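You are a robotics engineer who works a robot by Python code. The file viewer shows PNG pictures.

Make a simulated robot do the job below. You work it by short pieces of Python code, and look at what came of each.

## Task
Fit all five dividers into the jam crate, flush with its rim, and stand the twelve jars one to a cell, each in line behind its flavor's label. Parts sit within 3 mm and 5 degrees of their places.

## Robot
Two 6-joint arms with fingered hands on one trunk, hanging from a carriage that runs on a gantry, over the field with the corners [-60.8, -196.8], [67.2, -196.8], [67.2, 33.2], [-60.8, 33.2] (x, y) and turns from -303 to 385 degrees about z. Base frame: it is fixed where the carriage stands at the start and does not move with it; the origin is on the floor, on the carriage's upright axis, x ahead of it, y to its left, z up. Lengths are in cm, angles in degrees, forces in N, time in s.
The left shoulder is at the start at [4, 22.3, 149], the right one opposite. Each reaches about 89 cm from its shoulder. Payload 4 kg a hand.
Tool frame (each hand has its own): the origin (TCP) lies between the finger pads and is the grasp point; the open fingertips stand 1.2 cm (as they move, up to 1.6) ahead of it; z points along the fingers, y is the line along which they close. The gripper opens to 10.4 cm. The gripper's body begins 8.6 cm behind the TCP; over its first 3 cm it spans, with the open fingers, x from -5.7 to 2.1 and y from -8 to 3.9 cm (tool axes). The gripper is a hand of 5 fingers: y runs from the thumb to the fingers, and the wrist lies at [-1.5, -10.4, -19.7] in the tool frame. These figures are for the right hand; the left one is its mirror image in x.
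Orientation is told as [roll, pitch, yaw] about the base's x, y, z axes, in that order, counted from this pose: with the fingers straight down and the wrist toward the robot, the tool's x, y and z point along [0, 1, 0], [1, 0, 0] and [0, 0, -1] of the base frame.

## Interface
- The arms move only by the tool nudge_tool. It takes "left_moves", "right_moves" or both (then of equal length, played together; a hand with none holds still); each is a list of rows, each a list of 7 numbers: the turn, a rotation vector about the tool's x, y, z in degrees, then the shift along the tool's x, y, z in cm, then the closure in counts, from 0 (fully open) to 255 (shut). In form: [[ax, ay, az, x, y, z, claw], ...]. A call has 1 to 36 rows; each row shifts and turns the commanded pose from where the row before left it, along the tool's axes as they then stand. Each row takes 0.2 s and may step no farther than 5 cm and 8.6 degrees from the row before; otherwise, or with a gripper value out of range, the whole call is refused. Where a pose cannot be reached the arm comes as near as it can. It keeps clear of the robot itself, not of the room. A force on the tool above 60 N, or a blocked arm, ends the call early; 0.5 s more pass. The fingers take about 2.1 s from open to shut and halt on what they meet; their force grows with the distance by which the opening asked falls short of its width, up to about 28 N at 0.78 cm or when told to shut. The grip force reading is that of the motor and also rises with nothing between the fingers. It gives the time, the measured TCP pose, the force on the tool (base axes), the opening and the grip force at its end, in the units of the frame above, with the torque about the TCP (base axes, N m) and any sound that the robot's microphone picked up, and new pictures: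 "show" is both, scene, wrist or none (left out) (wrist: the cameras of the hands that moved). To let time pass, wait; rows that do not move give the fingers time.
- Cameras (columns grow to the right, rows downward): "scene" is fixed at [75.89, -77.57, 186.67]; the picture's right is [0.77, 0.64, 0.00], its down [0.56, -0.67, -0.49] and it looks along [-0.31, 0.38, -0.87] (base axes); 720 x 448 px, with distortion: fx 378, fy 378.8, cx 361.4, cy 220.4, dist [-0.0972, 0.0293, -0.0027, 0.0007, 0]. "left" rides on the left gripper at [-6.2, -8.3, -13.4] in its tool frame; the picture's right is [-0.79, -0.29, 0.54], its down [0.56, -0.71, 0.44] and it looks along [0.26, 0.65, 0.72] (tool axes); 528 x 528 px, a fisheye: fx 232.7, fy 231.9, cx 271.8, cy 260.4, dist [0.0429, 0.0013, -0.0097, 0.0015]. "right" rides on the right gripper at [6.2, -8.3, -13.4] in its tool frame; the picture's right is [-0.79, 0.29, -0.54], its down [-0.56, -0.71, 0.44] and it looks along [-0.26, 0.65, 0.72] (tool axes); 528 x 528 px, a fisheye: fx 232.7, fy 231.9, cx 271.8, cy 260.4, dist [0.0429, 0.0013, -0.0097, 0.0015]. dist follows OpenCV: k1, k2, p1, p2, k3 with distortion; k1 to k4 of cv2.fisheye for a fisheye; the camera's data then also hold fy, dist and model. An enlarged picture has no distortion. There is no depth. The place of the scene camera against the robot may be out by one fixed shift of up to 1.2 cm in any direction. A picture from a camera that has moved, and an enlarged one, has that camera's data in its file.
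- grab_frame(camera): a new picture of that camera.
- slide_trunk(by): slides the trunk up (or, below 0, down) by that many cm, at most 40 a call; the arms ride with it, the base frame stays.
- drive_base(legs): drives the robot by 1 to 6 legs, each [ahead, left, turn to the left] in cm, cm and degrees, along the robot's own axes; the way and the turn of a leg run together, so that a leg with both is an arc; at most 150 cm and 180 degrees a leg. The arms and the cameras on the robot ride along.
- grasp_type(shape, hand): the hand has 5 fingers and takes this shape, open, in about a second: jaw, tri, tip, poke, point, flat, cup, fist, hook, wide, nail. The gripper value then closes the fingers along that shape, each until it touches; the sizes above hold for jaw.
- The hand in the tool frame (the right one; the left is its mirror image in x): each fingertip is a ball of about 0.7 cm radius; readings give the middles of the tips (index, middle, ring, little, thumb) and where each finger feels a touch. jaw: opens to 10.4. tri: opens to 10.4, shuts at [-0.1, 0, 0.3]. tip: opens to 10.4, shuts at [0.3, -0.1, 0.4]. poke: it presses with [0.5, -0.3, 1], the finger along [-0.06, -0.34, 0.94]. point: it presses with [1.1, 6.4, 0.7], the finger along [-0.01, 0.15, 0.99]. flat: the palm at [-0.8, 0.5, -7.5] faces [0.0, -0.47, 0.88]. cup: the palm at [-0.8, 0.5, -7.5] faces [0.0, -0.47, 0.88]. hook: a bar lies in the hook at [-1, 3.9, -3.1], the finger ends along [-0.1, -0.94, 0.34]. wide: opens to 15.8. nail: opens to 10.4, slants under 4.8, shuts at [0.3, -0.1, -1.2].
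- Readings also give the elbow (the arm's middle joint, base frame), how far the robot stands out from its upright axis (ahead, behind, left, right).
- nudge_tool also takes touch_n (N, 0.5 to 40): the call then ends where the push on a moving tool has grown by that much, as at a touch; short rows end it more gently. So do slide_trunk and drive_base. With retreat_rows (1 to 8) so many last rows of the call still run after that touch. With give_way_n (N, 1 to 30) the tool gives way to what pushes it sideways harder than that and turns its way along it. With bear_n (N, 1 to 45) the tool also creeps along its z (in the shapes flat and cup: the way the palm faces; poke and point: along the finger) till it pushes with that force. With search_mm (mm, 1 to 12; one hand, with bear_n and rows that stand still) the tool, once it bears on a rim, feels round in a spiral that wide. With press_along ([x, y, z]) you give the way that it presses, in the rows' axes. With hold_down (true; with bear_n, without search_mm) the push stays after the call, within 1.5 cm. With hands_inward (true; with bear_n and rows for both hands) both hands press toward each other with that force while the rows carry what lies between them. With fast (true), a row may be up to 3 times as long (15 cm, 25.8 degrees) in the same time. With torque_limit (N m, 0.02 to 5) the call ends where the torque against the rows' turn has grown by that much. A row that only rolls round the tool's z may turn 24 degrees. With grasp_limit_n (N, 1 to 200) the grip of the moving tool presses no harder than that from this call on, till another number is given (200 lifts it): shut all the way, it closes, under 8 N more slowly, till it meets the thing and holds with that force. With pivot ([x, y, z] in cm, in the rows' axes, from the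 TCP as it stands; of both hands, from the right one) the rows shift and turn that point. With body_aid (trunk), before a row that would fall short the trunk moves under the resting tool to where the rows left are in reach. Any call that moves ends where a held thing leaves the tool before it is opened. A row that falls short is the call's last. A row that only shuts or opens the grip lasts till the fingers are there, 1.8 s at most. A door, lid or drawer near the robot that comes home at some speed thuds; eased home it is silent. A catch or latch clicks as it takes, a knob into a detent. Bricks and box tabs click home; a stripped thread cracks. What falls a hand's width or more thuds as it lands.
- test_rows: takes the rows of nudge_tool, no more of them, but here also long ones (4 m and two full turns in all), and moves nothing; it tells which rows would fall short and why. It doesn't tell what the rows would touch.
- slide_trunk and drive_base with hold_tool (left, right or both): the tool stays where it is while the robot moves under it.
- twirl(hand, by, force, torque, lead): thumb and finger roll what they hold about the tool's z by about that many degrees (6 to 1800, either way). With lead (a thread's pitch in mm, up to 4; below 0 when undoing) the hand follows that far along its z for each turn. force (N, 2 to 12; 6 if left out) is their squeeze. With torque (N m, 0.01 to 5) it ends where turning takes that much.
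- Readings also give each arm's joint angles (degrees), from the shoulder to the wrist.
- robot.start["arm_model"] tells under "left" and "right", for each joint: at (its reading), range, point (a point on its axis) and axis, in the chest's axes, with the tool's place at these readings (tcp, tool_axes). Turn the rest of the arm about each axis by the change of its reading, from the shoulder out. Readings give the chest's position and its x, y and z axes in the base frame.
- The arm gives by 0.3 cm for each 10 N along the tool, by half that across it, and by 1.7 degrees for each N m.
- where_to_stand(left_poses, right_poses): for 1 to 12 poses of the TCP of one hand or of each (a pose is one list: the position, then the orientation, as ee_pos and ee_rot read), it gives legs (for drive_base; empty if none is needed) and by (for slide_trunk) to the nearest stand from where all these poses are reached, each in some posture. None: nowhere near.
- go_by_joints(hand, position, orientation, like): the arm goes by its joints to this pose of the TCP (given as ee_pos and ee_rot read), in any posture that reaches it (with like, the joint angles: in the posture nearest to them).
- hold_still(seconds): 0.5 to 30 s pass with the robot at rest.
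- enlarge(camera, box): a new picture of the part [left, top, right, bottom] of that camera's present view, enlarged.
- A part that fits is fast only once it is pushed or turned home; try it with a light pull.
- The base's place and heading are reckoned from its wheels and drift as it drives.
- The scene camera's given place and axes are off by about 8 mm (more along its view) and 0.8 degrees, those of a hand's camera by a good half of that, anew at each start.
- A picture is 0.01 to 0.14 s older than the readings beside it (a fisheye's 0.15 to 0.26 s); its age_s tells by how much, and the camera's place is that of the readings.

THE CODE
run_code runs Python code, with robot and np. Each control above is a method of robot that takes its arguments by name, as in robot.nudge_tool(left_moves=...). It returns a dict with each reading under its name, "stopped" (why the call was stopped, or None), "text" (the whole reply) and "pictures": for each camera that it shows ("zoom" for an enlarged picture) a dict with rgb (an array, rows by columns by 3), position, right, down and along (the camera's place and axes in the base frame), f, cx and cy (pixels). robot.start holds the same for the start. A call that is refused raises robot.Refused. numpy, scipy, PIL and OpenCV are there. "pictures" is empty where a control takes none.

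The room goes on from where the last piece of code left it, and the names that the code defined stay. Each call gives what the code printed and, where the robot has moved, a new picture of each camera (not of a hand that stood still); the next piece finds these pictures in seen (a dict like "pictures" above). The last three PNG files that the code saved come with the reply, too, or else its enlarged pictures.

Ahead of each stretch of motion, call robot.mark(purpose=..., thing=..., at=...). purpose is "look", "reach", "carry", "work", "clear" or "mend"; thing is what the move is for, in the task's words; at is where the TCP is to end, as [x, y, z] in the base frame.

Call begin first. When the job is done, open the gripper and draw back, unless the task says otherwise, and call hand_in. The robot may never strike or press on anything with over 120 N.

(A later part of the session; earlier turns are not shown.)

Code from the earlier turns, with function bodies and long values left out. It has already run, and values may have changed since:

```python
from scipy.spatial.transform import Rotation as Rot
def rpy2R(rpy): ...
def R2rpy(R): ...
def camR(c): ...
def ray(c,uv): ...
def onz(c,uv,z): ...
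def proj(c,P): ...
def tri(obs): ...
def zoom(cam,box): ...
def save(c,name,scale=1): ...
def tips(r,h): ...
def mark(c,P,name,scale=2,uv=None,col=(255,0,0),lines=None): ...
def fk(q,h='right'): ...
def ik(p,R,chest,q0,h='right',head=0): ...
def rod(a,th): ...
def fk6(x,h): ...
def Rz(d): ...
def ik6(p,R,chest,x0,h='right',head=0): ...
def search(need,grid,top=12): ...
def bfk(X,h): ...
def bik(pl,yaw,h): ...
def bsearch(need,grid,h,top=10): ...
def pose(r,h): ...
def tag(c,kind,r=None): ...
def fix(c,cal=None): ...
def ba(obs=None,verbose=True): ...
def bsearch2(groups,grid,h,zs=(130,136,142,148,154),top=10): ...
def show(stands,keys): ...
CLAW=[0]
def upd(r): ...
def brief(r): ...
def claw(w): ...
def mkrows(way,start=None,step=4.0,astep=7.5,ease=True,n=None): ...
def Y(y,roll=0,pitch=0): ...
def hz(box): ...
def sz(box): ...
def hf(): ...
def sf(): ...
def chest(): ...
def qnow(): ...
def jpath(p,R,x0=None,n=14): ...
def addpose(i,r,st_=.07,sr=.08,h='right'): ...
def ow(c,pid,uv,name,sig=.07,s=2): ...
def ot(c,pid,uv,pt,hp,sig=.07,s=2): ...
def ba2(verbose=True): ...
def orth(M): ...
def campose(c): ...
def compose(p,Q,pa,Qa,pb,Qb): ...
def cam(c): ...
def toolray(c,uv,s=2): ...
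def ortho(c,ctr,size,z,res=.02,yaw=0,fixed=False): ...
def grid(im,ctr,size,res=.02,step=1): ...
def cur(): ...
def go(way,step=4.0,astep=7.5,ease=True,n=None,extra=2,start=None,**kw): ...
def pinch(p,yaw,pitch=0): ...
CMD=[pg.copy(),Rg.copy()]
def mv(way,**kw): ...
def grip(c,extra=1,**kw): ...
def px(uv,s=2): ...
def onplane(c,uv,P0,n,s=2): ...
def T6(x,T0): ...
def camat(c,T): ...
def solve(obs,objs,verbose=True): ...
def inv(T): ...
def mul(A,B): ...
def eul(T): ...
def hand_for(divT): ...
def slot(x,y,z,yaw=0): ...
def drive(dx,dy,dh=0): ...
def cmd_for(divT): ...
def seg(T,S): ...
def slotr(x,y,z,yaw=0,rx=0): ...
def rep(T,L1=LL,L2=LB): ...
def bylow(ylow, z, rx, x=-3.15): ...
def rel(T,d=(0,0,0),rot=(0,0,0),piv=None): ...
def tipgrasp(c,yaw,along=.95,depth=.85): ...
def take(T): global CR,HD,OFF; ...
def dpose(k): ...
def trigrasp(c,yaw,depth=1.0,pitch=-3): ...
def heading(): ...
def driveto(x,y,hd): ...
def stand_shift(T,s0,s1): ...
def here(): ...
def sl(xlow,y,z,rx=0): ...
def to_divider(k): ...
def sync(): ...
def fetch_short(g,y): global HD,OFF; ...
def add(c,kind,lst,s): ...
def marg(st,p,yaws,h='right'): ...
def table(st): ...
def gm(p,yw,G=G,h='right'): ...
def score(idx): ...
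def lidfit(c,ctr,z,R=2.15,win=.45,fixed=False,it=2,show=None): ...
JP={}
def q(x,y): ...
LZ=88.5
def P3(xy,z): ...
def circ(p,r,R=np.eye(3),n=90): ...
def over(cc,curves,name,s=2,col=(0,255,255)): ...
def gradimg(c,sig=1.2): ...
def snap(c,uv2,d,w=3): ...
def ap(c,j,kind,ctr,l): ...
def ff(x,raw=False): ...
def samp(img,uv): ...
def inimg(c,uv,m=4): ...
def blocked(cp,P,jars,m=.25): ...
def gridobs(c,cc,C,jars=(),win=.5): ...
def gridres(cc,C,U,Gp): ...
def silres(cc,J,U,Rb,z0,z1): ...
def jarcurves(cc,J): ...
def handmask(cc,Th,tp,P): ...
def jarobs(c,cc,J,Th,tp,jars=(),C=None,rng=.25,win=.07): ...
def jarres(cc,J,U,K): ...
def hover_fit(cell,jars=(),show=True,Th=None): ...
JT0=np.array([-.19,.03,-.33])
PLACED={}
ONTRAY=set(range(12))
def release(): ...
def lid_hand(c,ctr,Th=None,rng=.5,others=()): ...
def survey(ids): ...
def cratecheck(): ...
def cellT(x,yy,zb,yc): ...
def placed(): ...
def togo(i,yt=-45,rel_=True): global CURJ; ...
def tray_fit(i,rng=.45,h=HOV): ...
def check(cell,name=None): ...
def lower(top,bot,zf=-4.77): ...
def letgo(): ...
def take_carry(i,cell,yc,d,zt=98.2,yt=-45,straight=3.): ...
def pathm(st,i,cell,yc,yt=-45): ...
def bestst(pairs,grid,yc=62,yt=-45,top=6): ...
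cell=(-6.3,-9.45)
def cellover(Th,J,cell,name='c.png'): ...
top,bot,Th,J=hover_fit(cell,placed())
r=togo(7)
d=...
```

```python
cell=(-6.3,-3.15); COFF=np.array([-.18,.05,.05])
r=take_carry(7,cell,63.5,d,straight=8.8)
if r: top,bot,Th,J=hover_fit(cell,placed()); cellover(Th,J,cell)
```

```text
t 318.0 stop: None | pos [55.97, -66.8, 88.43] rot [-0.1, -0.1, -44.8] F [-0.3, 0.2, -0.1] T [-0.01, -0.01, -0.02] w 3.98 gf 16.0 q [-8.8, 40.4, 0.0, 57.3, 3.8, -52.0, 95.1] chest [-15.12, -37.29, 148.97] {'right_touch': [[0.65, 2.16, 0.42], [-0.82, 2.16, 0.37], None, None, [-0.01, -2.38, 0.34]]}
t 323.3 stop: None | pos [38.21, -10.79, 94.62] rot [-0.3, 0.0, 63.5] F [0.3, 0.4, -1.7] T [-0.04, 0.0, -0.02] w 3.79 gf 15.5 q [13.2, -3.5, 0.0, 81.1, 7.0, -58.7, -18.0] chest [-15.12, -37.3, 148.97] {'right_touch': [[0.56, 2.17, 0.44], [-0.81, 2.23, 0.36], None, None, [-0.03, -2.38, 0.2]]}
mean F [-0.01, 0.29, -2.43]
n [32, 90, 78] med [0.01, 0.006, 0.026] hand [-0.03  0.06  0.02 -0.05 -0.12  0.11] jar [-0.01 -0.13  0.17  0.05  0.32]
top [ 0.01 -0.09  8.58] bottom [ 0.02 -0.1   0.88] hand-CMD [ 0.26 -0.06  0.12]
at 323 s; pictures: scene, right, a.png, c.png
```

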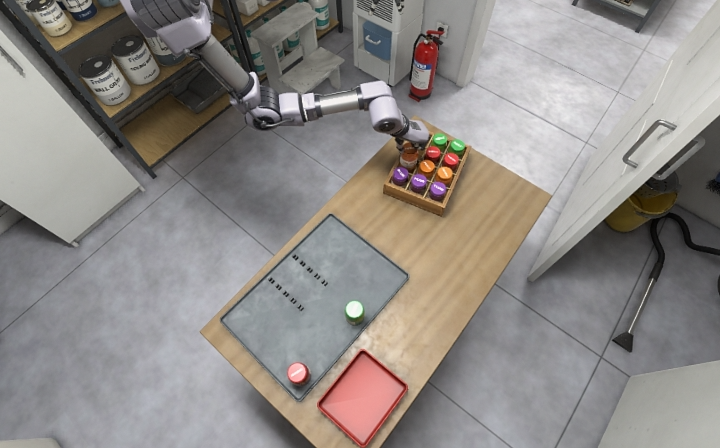

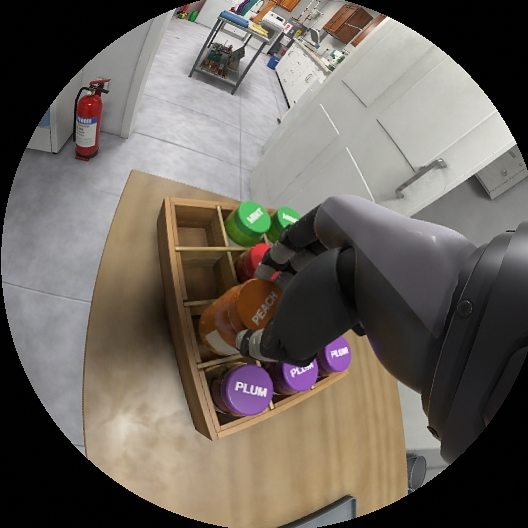

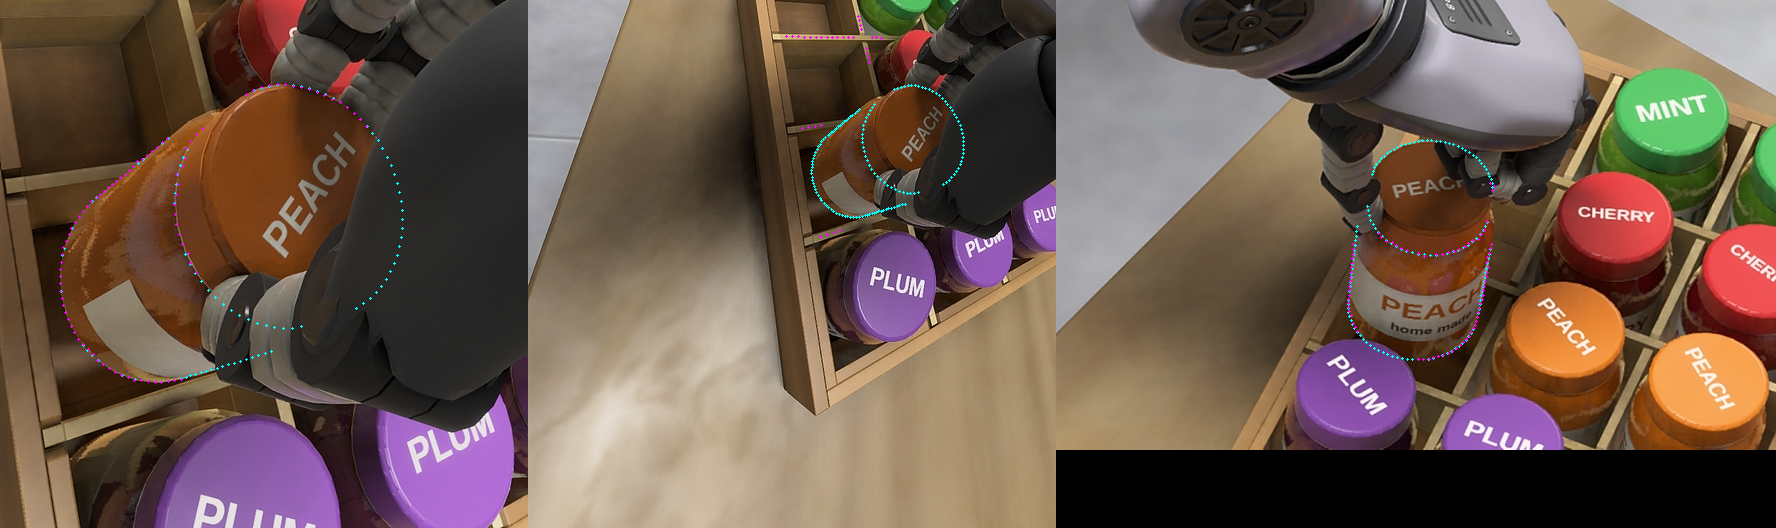

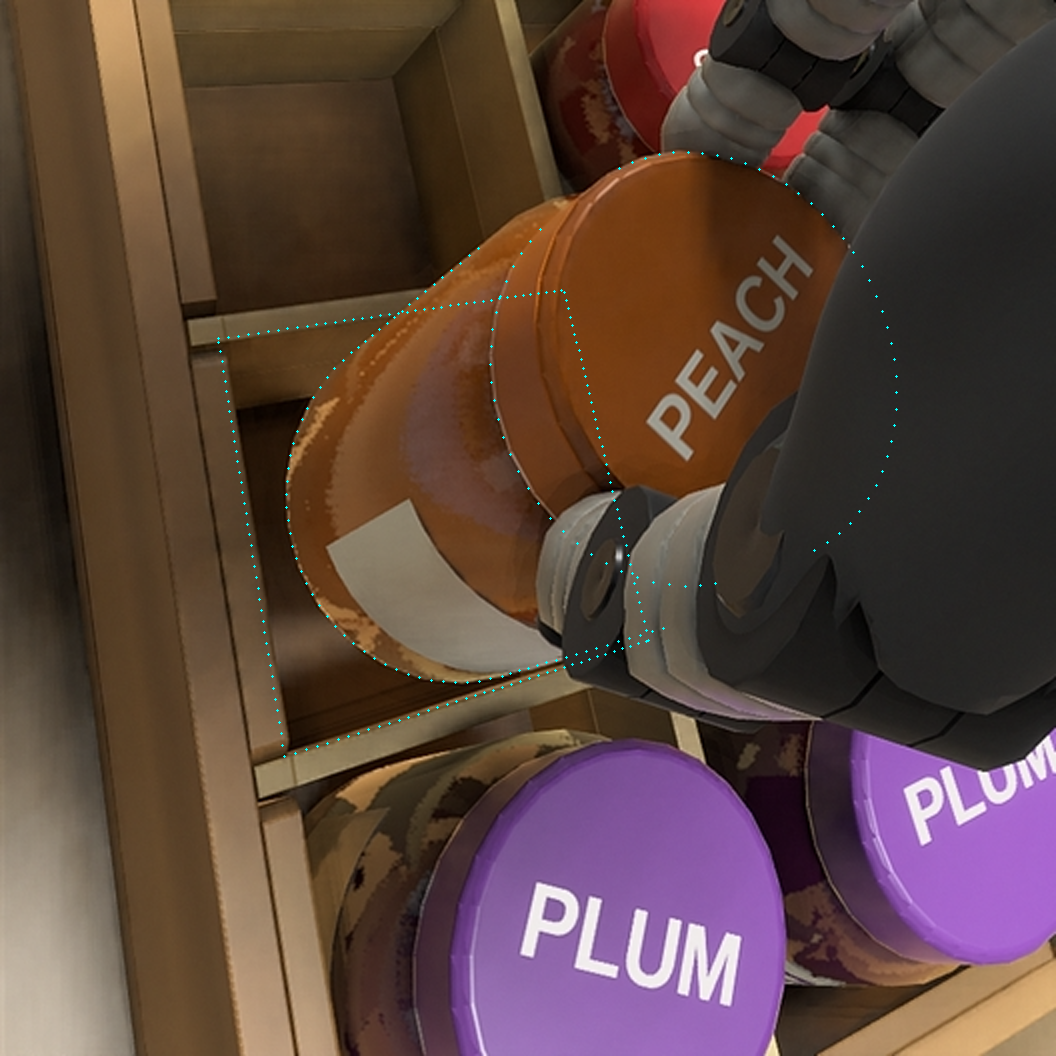

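```python
r=lower(top-[.03,0,0],bot-[.03,0,0])
top,bot,Th,J=hover_fit(cell,placed())
```

```text
t 326.9 stop: stopped in row 16 (right hand): the force on the tool changed by as much as was asked; the commanded pose now lies on the row's line, as far along as the tool got | pos [38.13, -10.75, 89.04] rot [-0.2, 0.0, 63.5] F [0.2, 0.3, -1.5] T [0.01, 0.02, 0.0] w 3.78 gf 15.7 q [14.7, -3.0, 0.0, 68.9, 8.7, -48.1, -19.8] chest [-15.12, -37.3, 148.96] {'right_touch': [[0.58, 2.11, 0.35], [-0.85, 2.21, 0.39], None, None, [-0.04, -2.36, 0.29]]}
mean F [-1.86, -0.54, 3.3] left to go 0.12
n [10, 32, 24] med [0.031, 0.011, 0.011] hand [-0.01  0.04  0.09  0.05  0.08  0.  ] jar [-0.03 -0.09  0.25  0.13  0.3 ]
top [ 0.08 -0.08  2.98] bottom [ 0.05 -0.08 -4.72] hand-CMD [ 0.3  -0.16  0.17]
at 327 s; pictures: scene, right, a.png
```

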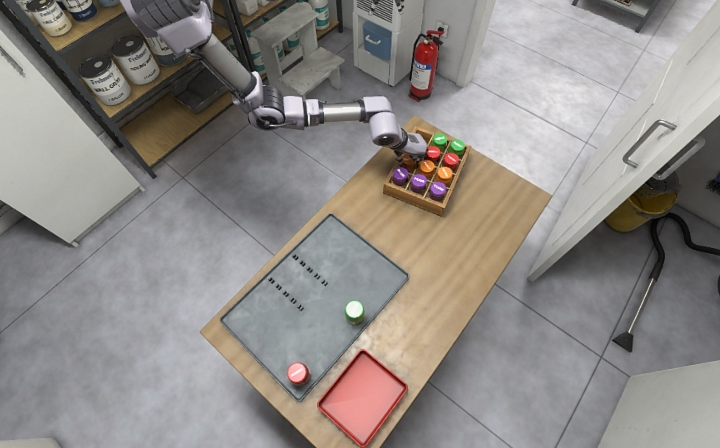

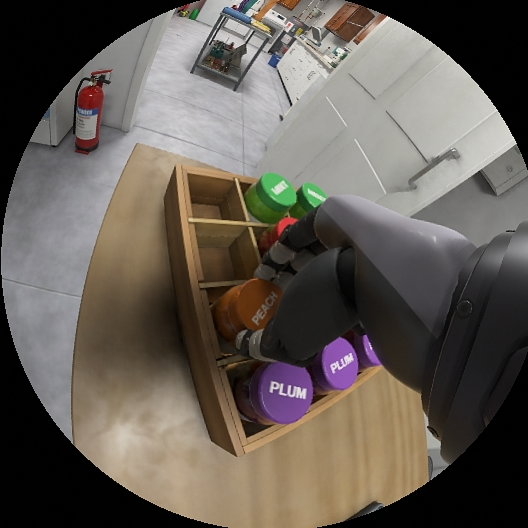

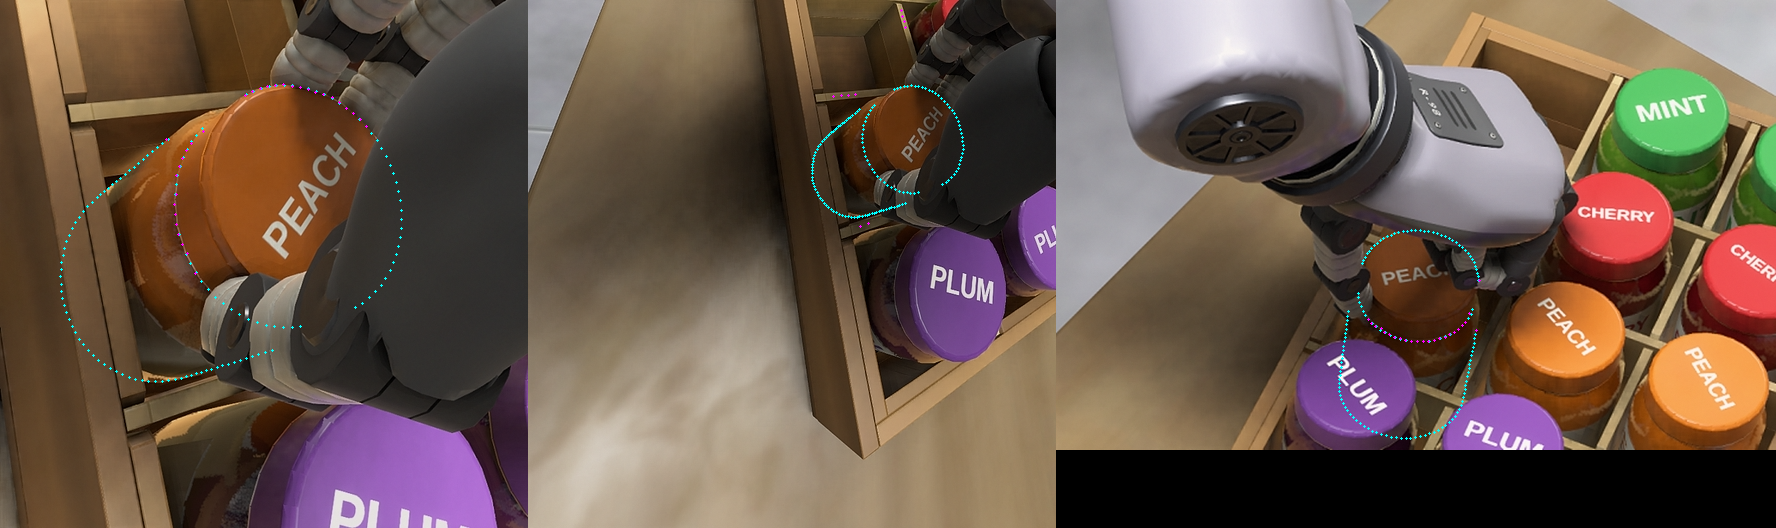

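```python
PLACED[7]=cell; CMD[0]=Th[0]-[0,0,.05]; TOFF=np.array([.15,-.12,.08])
r=togo(11)
if r: d=tray_fit(11); S=check(cell); check((-6.3,-9.45)); check((0,-3.15)); check((0,3.15)); save(S,'h.png',1)
```

```text
t 333.0 stop: None | pos [55.28, -81.33, 90.7] rot [0.0, 0.0, -45.0] F [-0.2, -0.2, 0.4] T [0.01, 0.0, 0.0] w 6.45 gf 0.1 q [-20.3, 50.5, 0.0, 48.5, 20.4, -35.5, 90.9] chest [-15.11, -37.3, 148.97] {}
n 82 med 0.012 jar off the grip axis (world) [0.06 0.27 0.06]
cell (-6.3, -3.15) jar offset [ 0.04 -0.08] n 70 med 0.023
cell (-6.3, -9.45) jar offset [-0.06 -0.03] n 70 med 0.015
cell (0, -3.15) jar offset [ 0.15 -0.04] n 70 med 0.018
cell (0, 3.15) jar offset [-0.07 -0.09] n 70 med 0.018
at 333 s; pictures: scene, right, c.png, h.png
```

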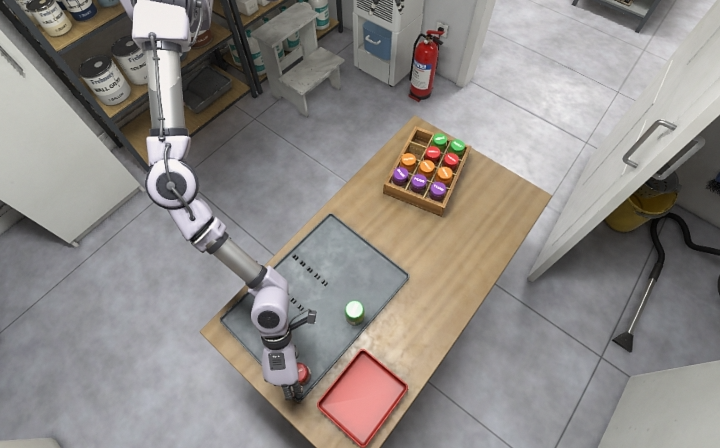

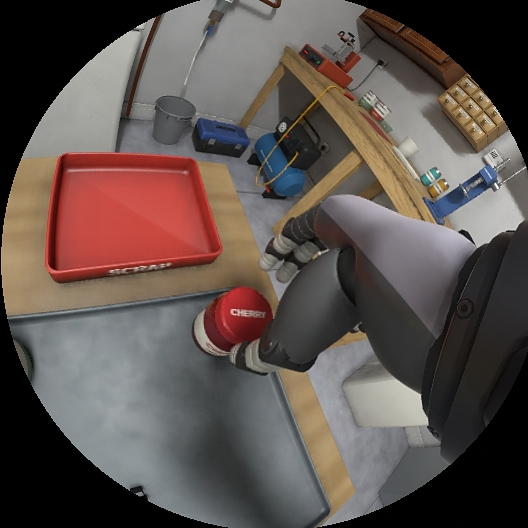

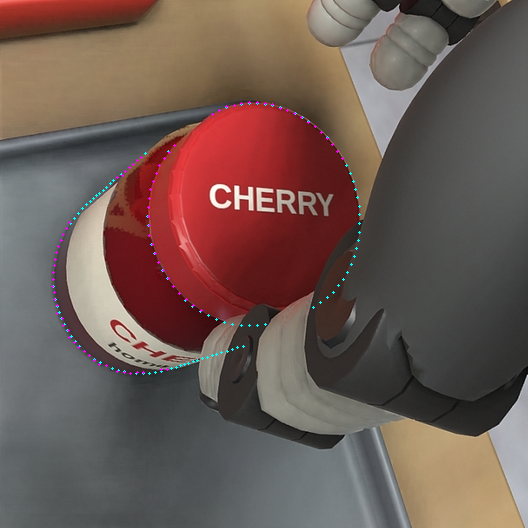

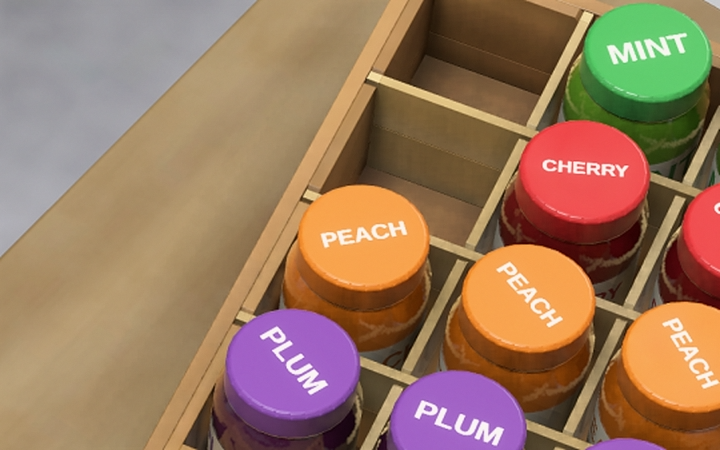

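```python
cell=(-6.3,3.15); COFF=np.array([-.2,.08,.05])
r=take_carry(11,cell,63.5,d)
if r: top,bot,Th,J=hover_fit(cell,placed()); cellover(Th,J,cell); print(robot.test_rows(right_moves=[[0,0,0,0,0,3,255]]*2)['text'])
```

```text
t 335.6 stop: None | pos [55.48, -81.02, 88.21] rot [0.0, -0.1, -45.0] F [0.6, 0.2, -0.2] T [-0.02, 0.0, 0.01] w 3.96 gf 15.4 q [-11.9, 46.6, 0.0, 38.6, 17.1, -31.8, 85.9] chest [-15.12, -37.29, 148.97] {'right_touch': [[0.73, 2.07, 0.42], [-0.86, 2.31, 0.41], None, None, [-0.07, -2.35, 0.27]]}
t 342.0 stop: None | pos [36.62, -4.14, 94.67] rot [-0.4, 0.0, 63.3] F [0.7, -0.1, -2.7] T [0.01, 0.01, 0.04] w 3.89 gf 16.0 q [20.1, -9.8, 0.0, 69.8, -0.3, -54.2, -15.2] chest [-15.12, -37.3, 148.97] {'right_touch': [[0.58, 2.2, 0.51], [-0.83, 2.32, 0.33], None, None, [-0.16, -2.22, 0.27]]}
mean F [0.19, 0.41, -2.46]
n [19, 84, 79] med [0.016, 0.015, 0.029] hand [ 0.17 -0.01 -0.06  0.09  0.84 -0.2 ] jar [-0.12 -0.13 -0.04 -0.35  0.51]
top [0.28 0.13 8.74] bottom [0.18 0.22 1.04] hand-CMD [0.39 0.24 0.07]
every row is in reach
right fingertips at the last pose, as now bent (base frame): [[37.2, -1.6, 88.3], [38.8, -2.3, 88.3], [38.9, -5.9, 95.3], [40.2, -6.9, 95.7], [35.5, -6.8, 88.4]]
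at 342 s; pictures: scene, right, a.png, c.png
```

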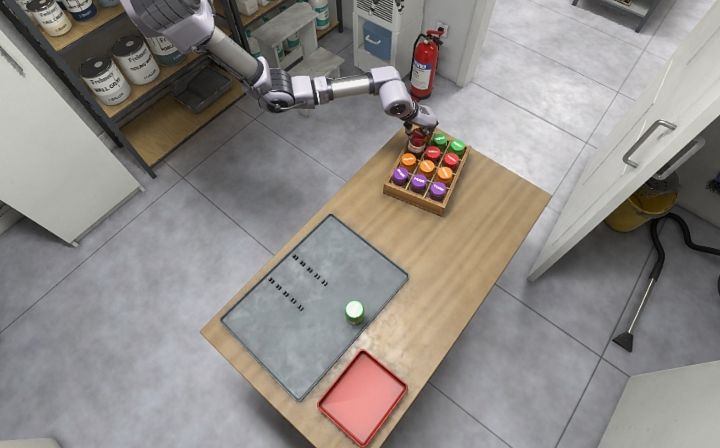

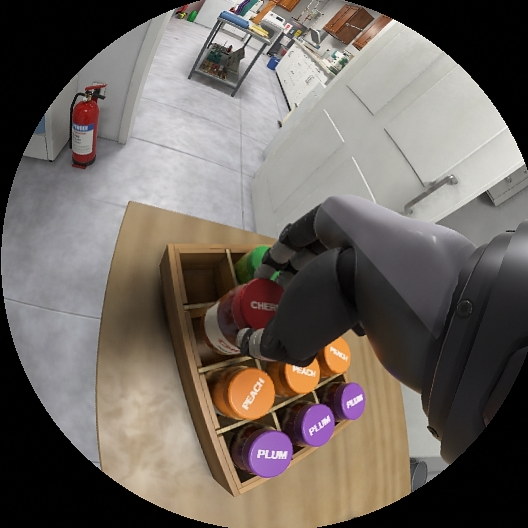

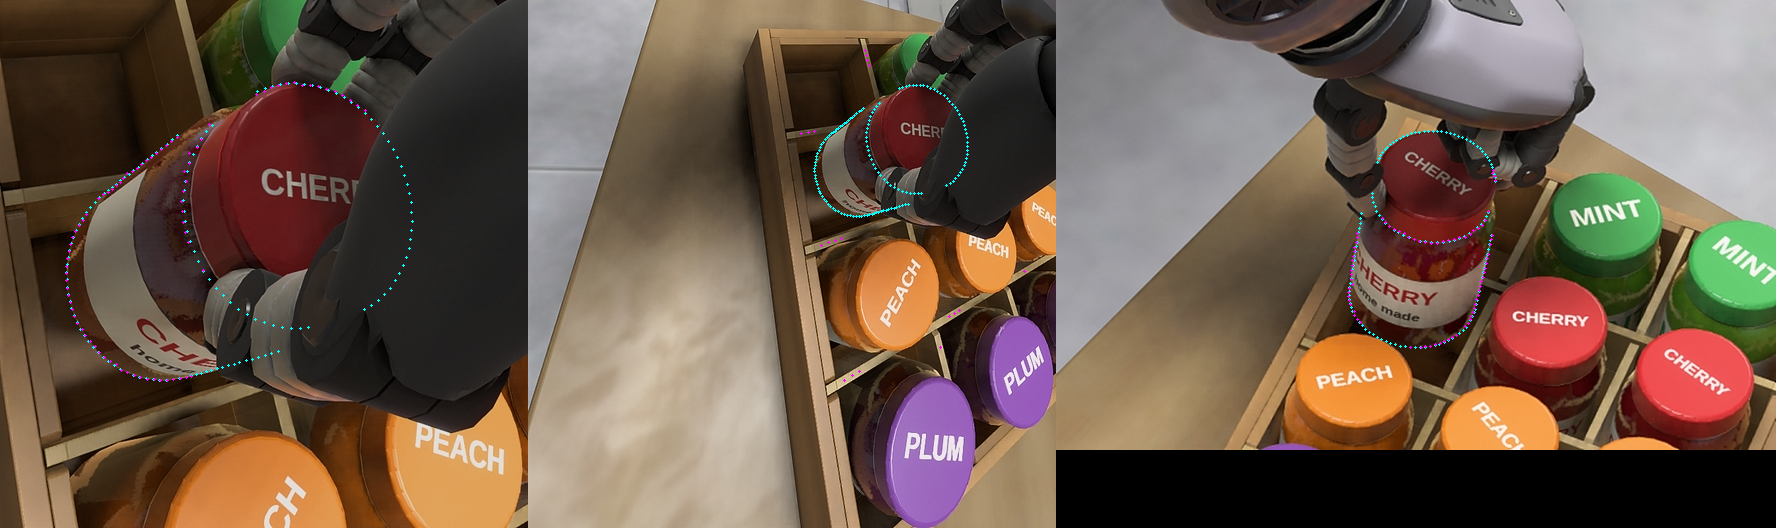

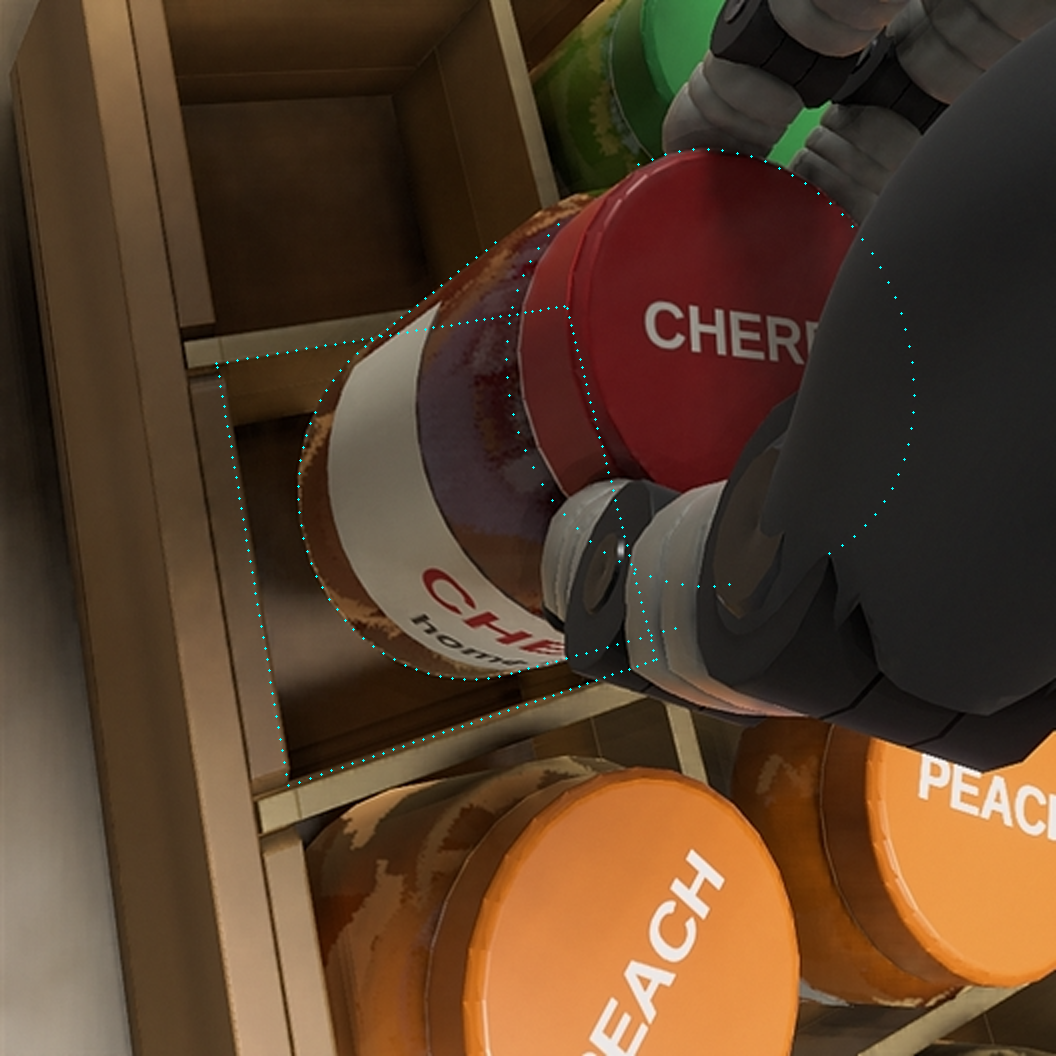

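```python
r=lower(top+[.03,0,0],bot+[-.02,0,0],zf=-4.79)
top,bot,Th,J=hover_fit(cell,placed())
```

```text
t 345.4 stop: None | pos [36.64, -4.47, 88.86] rot [-0.4, 0.0, 63.3] F [-1.4, -0.5, 2.5] T [0.0, 0.03, 0.02] w 3.91 gf 16.1 q [22.1, -8.5, 0.0, 56.3, 1.3, -42.6, -15.7] chest [-15.12, -37.29, 148.98] {'right_touch': [[0.63, 2.15, 0.35], [-0.93, 2.27, 0.39], None, None, [-0.17, -2.34, 0.32]]}
mean F [-0.91, 0.17, 1.19] left to go 0.02
n [10, 34, 25] med [0.011, 0.018, 0.018] hand [-0.06  0.02  0.02  0.17  0.02 -0.29] jar [-0.25  0.02 -0.02  1.26  1.08]
top [ 0.2  -0.01  2.99] bottom [ 0.02 -0.04 -4.71] hand-CMD [0.34 0.25 0.17]
at 345 s; pictures: scene, right, a.png
```

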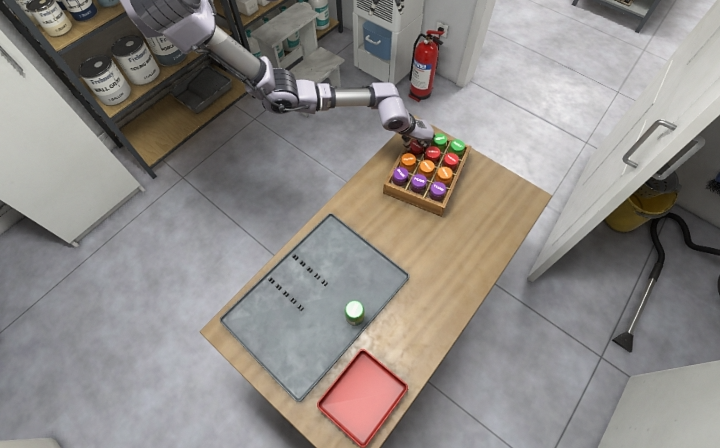

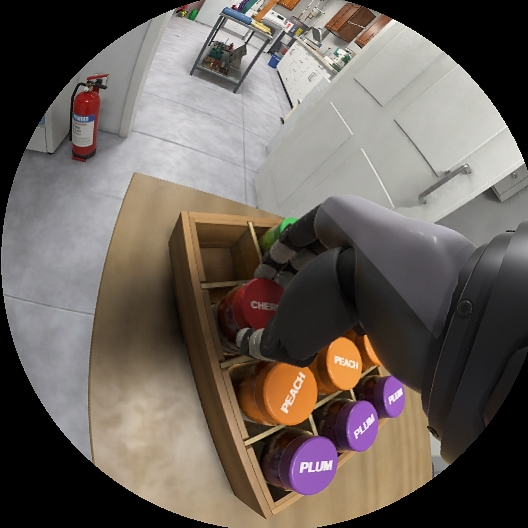

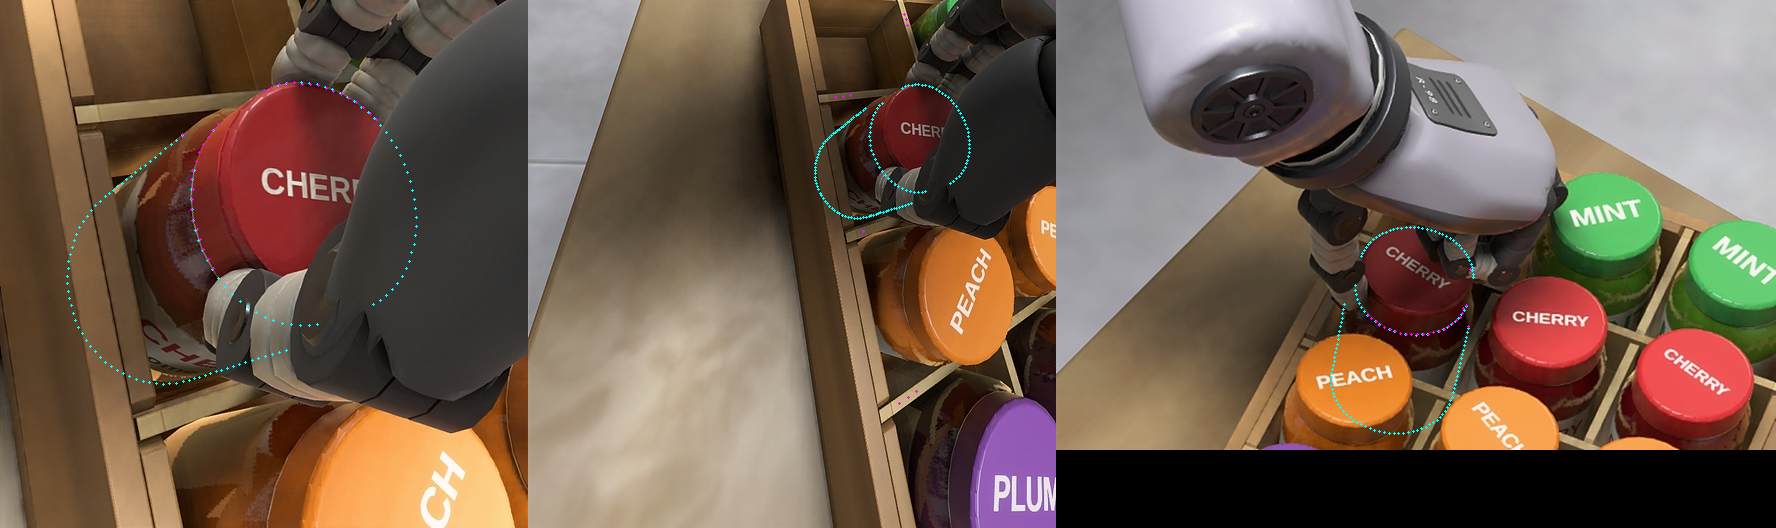

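```python
PLACED[11]=cell; CMD[0]=Th[0]-[0,0,.1]; TOFF=np.array([.17,0,.08])
r=togo(5)
if r:
    d=tray_fit(5); S=check(cell); check((-6.3,-3.15)); check((0,3.15)); check((0,9.45)); save(S,'h.png',1)
    pe,Re=cellT(-6.3,9.45,-5.,63.5); CLAW[0]=claw(6.4)
    print(robot.test_rows(right_moves=mkrows([(P3(CMD[0],98),CMD[1],100),(P3(pe,98),Re,100),(pe,Re,100)],start=tuple(CMD),step=4,ease=False))['text'])
```

```text
t 351.6 stop: None | pos [56.23, -59.48, 90.92] rot [0.2, -0.2, -45.2] F [0.8, -0.4, -0.2] T [0.02, 0.03, 0.0] w 6.21 gf 0.1 q [-5.2, 37.1, 0.0, 65.9, -0.1, -63.4, 95.4] chest [-15.12, -37.3, 148.97] {}
n 85 med 0.013 jar off the grip axis (world) [-0.07 -0.03 -0.17]
cell (-6.3, 3.15) jar offset [0.13 0.02] n 67 med 0.023
cell (-6.3, -3.15) jar offset [ 0.04 -0.06] n 70 med 0.02
cell (0, 3.15) jar offset [-0.07 -0.09] n 70 med 0.018
cell (0, 9.45) jar offset [ 0.05 -0.05] n 68 med 0.019
right hand would fall short: row 17, 18, 19 (row 17: the arm would meet the robot's body; short by 1.3 cm and 2.0 degrees; another posture of the arm reaches the last pose; with body_aid the robot looks for a place from which the rows are in reach)
right fingertips at the last pose, as now bent (base frame): [[36.1, 5.4, 88.1], [37.8, 4.6, 88.1], [37.1, -0.2, 94.0], [38.4, -1.2, 94.7], [33.4, -2.0, 88.2]]
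at 352 s; pictures: scene, right, c.png, h.png
```

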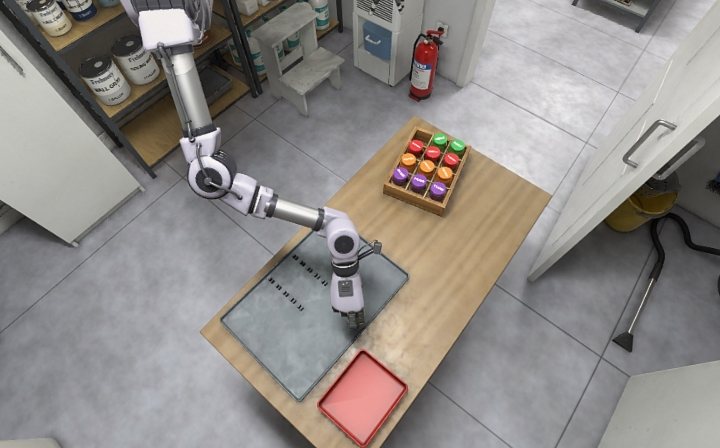

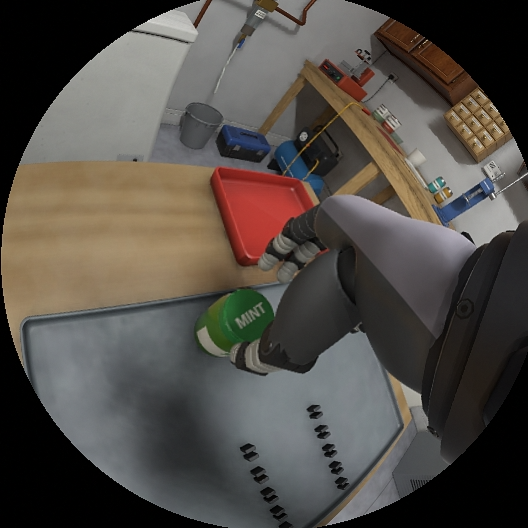

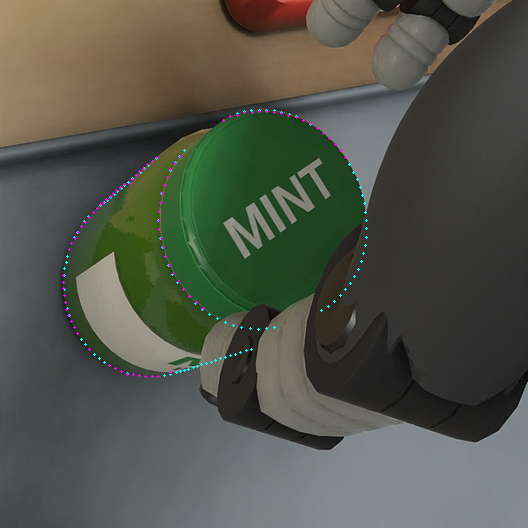

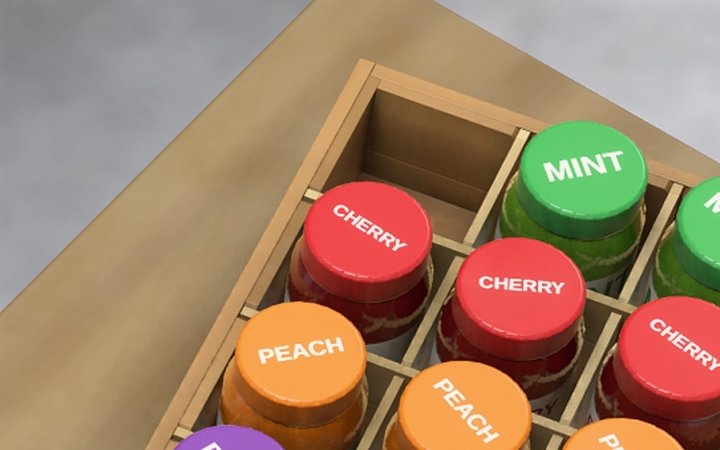

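```python
i=5; cell=(-6.3,9.45); yc=63.5
for st in ((-15.3,-22,47.5,149),(-18,-20,47.5,149),(-18,-15,47.5,149)):
    print(st,marg(st,P3(pe,98),[yc])[0].round(),marg(st,pe,[yc])[0].round())
```

```text
(-15.3, -22, 47.5, 149) [[  6.  -5.  96.   6. -67. -18.]] [[  7.  -4.  77.   8. -49. -20.]]
(-18, -20, 47.5, 149) [[  7.   1.  95.  11. -67. -17.]] [[  8.   1.  77.  13. -50. -21.]]
(-18, -15, 47.5, 149) [[  1.   7. 102.  17. -67. -15.]] [[  2.   6.  84.  18. -51. -22.]]
at 352 s; pictures: none, as the robot has not moved
```

```python
R=Y(-45); Rm=CMD[1]@Rot.from_rotvec(.7*Rot.from_matrix(CMD[1].T@cur()[1]).as_rotvec()).as_matrix(); g=P3(JP[i],LZ)-R@JT0; st=(g-d,Rm); CLAW[0]=claw(6.4)
r0=mkrows([(g+[0,0,1.7],R,claw(6.4))],start=st,n=1)+mkrows([(g+[0,0,.3],R,claw(6.4))],start=(g+[0,0,1.7],R),n=2,ease=False)+mkrows([(g,R,claw(6.0))],start=(g+[0,0,.3],R),n=1)
r=upd(robot.nudge_tool(right_moves=r0+[[0,0,0,0,0,0,255]],show='none')); brief(r); CMD[:]=[g,R]; CLAW[0]=255
assert r['stopped'] is None and 3.4<r['right_gripper_width']<4.6
robot.mark(purpose='carry',thing='mint jar',at=[float(v) for v in cellT(*cell,-4.75,yc)[0]])
r=mv([(g+[0,0,3],R,255),(g+[-1.5,4.5,9.6],Y(-35),255)],step=3.2,extra=0); ONTRAY.discard(5)
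r=driveto(-18,-20,47.5)
pe,Re=cellT(*cell,1.0,yc); pe=pe+np.array([-.15,0,.05]); dv=pe-CMD[0]; dv[2]=0; dv/=np.linalg.norm(dv); pa=P3(pe-dv*.2,98.)
rows=mkrows([(P3(pe-dv*8,98.5),Y(yc-12),255),(pa,Re,255)],start=tuple(CMD),step=3.6,astep=7.5)+mkrows([(pe,Re,255)],start=(pa,Re),n=3)+[[0,0,0,0,0,0,255]]*3
t=robot.test_rows(right_moves=rows+[[0,0,0,0,0,3,255]]*2)['text']; print(t); print('reading-CMD',cur()[0]-CMD[0])
if t.startswith('every') and np.linalg.norm(cur()[0]-CMD[0])<.8:
    r=upd(robot.nudge_tool(right_moves=rows)); brief(r); CMD[:]=[pe,Re]; print(r.get('right_mean force'))
    top,bot,Th,J=hover_fit(cell,placed()); cellover(Th,J,cell)
```

```text
t 354.2 stop: None | pos [56.04, -59.75, 88.24] rot [0.1, -0.2, -45.0] F [-0.3, -0.3, -0.1] T [-0.02, 0.01, 0.01] w 3.89 gf 16.3 q [-2.2, 34.4, 0.0, 58.7, -3.3, -58.5, 95.3] chest [-15.12, -37.3, 148.97] {'right_touch': [[0.56, 2.3, 0.38], [-0.84, 2.22, 0.41], None, None, [-0.01, -2.37, 0.34]]}
t 355.7 stop: None | pos [54.28, -55.1, 97.82] rot [0.0, -0.2, -34.8] F [-0.4, 0.9, -2.2] T [-0.01, -0.02, 0.02] w 3.83 gf 15.6 q [-14.3, 43.3, 0.0, 89.0, 4.8, -73.1, 92.9] chest [-15.13, -37.29, 148.97] {'right_touch': [[0.62, 2.31, 0.4], [-0.86, 2.17, 0.47], None, None, [-0.08, -2.45, 0.29]]}
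t 357.4 stop: None | pos [51.65, -38.43, 98.06] rot [-0.1, -0.2, -35.0] F [0.6, -0.6, -2.9] T [0.04, 0.01, 0.0] w 3.83 gf 16.3 q [-14.3, 43.4, 0.0, 88.9, 4.8, -73.0, 92.9] chest [-18.02, -20.38, 149.06] {'right_touch': [[0.58, 2.29, 0.4], [-0.87, 2.25, 0.43], None, None, [0.02, -2.38, 0.25]]}
cmd [ 51.59 -38.3   97.85] [  0.01   0.01 -35.21]
every row is in reach
right fingertips at the last pose, as now bent (base frame): [[35.4, 4.1, 88.1], [37.0, 3.2, 88.1], [37.1, -0.3, 95.1], [38.4, -1.3, 95.5], [33.7, -1.2, 88.2]]
reading-CMD [ 0.01 -0.1   0.12]
t 361.6 stop: None | pos [34.83, 1.39, 94.4] rot [-0.2, 0.0, 63.7] F [-0.6, 0.2, -2.8] T [-0.01, 0.02, 0.02] w 3.8 gf 16.0 q [6.7, 0.4, 0.0, 89.3, 11.3, -60.5, -18.6] chest [-18.02, -20.33, 149.06] {'right_touch': [[0.63, 2.33, 0.44], [-0.76, 2.21, 0.47], None, None, [0.07, -2.4, 0.26]]}
[0.02, -0.01, -2.67]
n [11, 69, 73] med [0.029, 0.011, 0.024] hand [ 0.07  0.05  0.04  0.09 -0.04  0.1 ] jar [ 0.15 -0.03 -0.    0.2   0.65]
top [-0.36 -0.05  8.55] bottom [-0.41 -0.02  0.85] hand-CMD [-0.03 -0.21 -0.13]
at 362 s; pictures: scene, right, left, a.png, c.png
```

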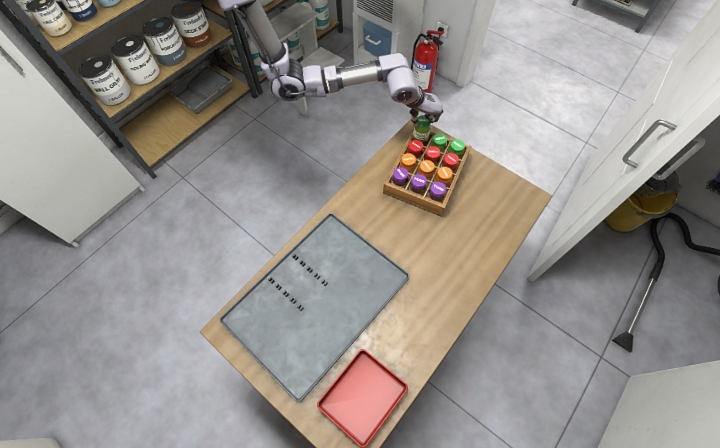

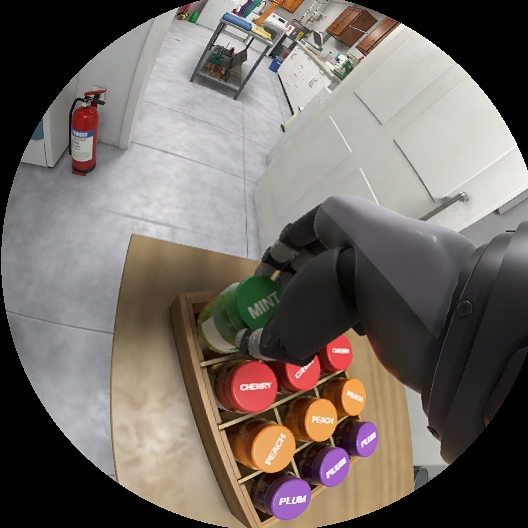

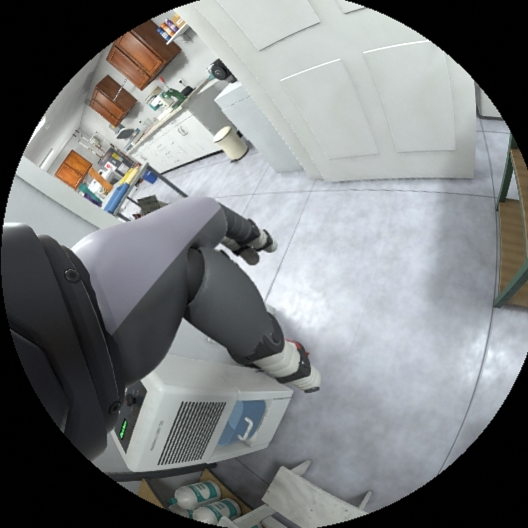

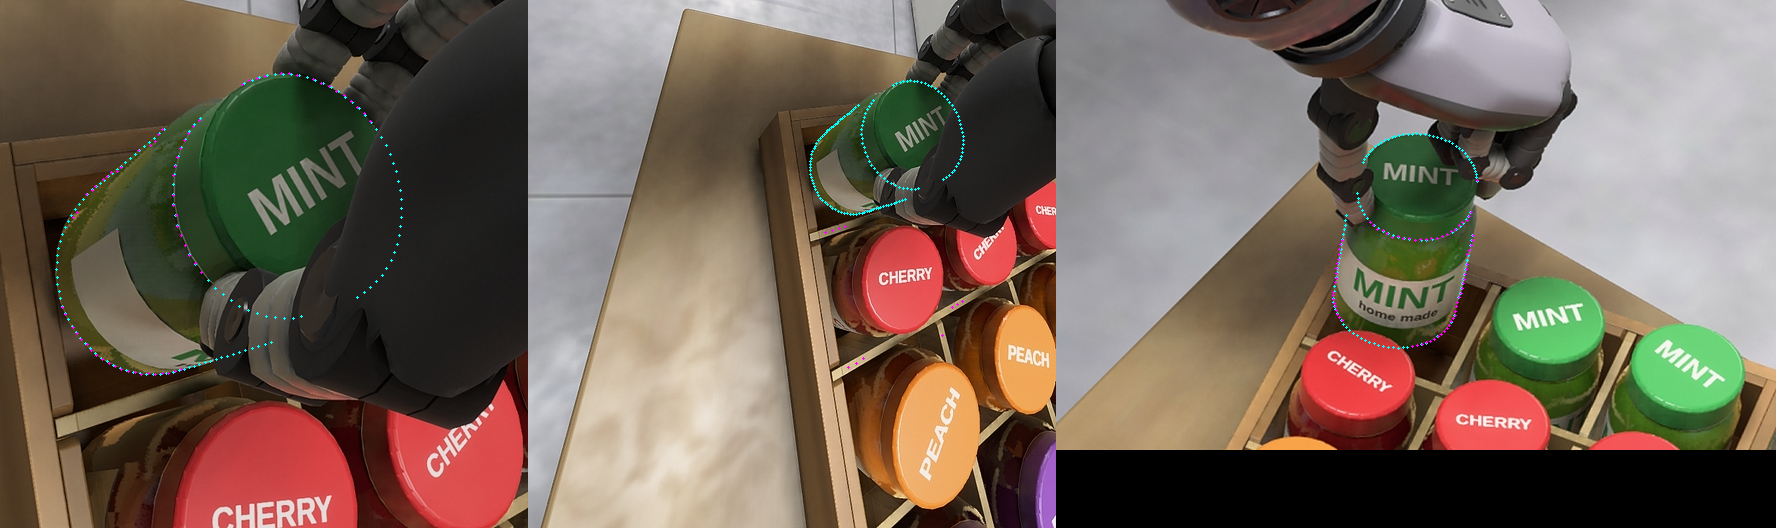

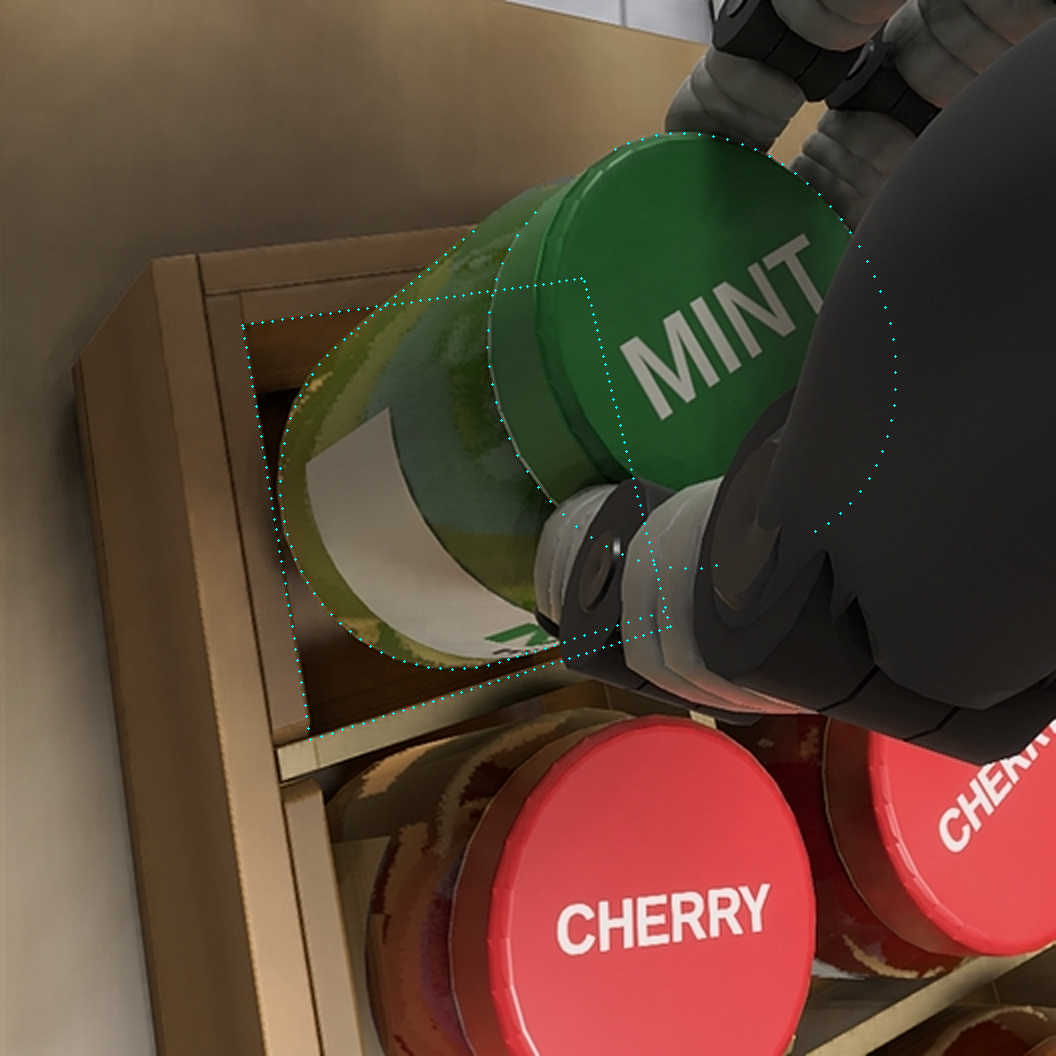

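```python
r=lower(top-[.02,0,0],bot-[.02,0,0],zf=-4.79)
top,bot,Th,J=hover_fit(cell,placed())
```

```text
t 365.0 stop: None | pos [35.37, 1.65, 88.84] rot [-0.1, -0.1, 63.7] F [-0.5, -0.6, -0.9] T [0.02, -0.06, -0.02] w 3.82 gf 15.6 q [8.7, 0.6, 0.0, 76.8, 13.1, -50.1, -21.4] chest [-18.02, -20.33, 149.06] {'right_touch': [[0.64, 2.17, 0.42], [-0.82, 2.21, 0.44], None, None, [0.01, -2.39, 0.32]]}
mean F [-0.63, 0.48, -0.36] left to go 0.08
n [6, 36, 22] med [0.039, 0.014, 0.041] hand [ 0.07  0.09  0.04  0.11 -0.03  0.03] jar [ 0.11 -0.    0.04  0.16  0.49]
top [0.24 0.12 2.97] bottom [ 0.21  0.16 -4.73] hand-CMD [ 0.06 -0.04 -0.03]
at 365 s; pictures: scene, right, a.png
```

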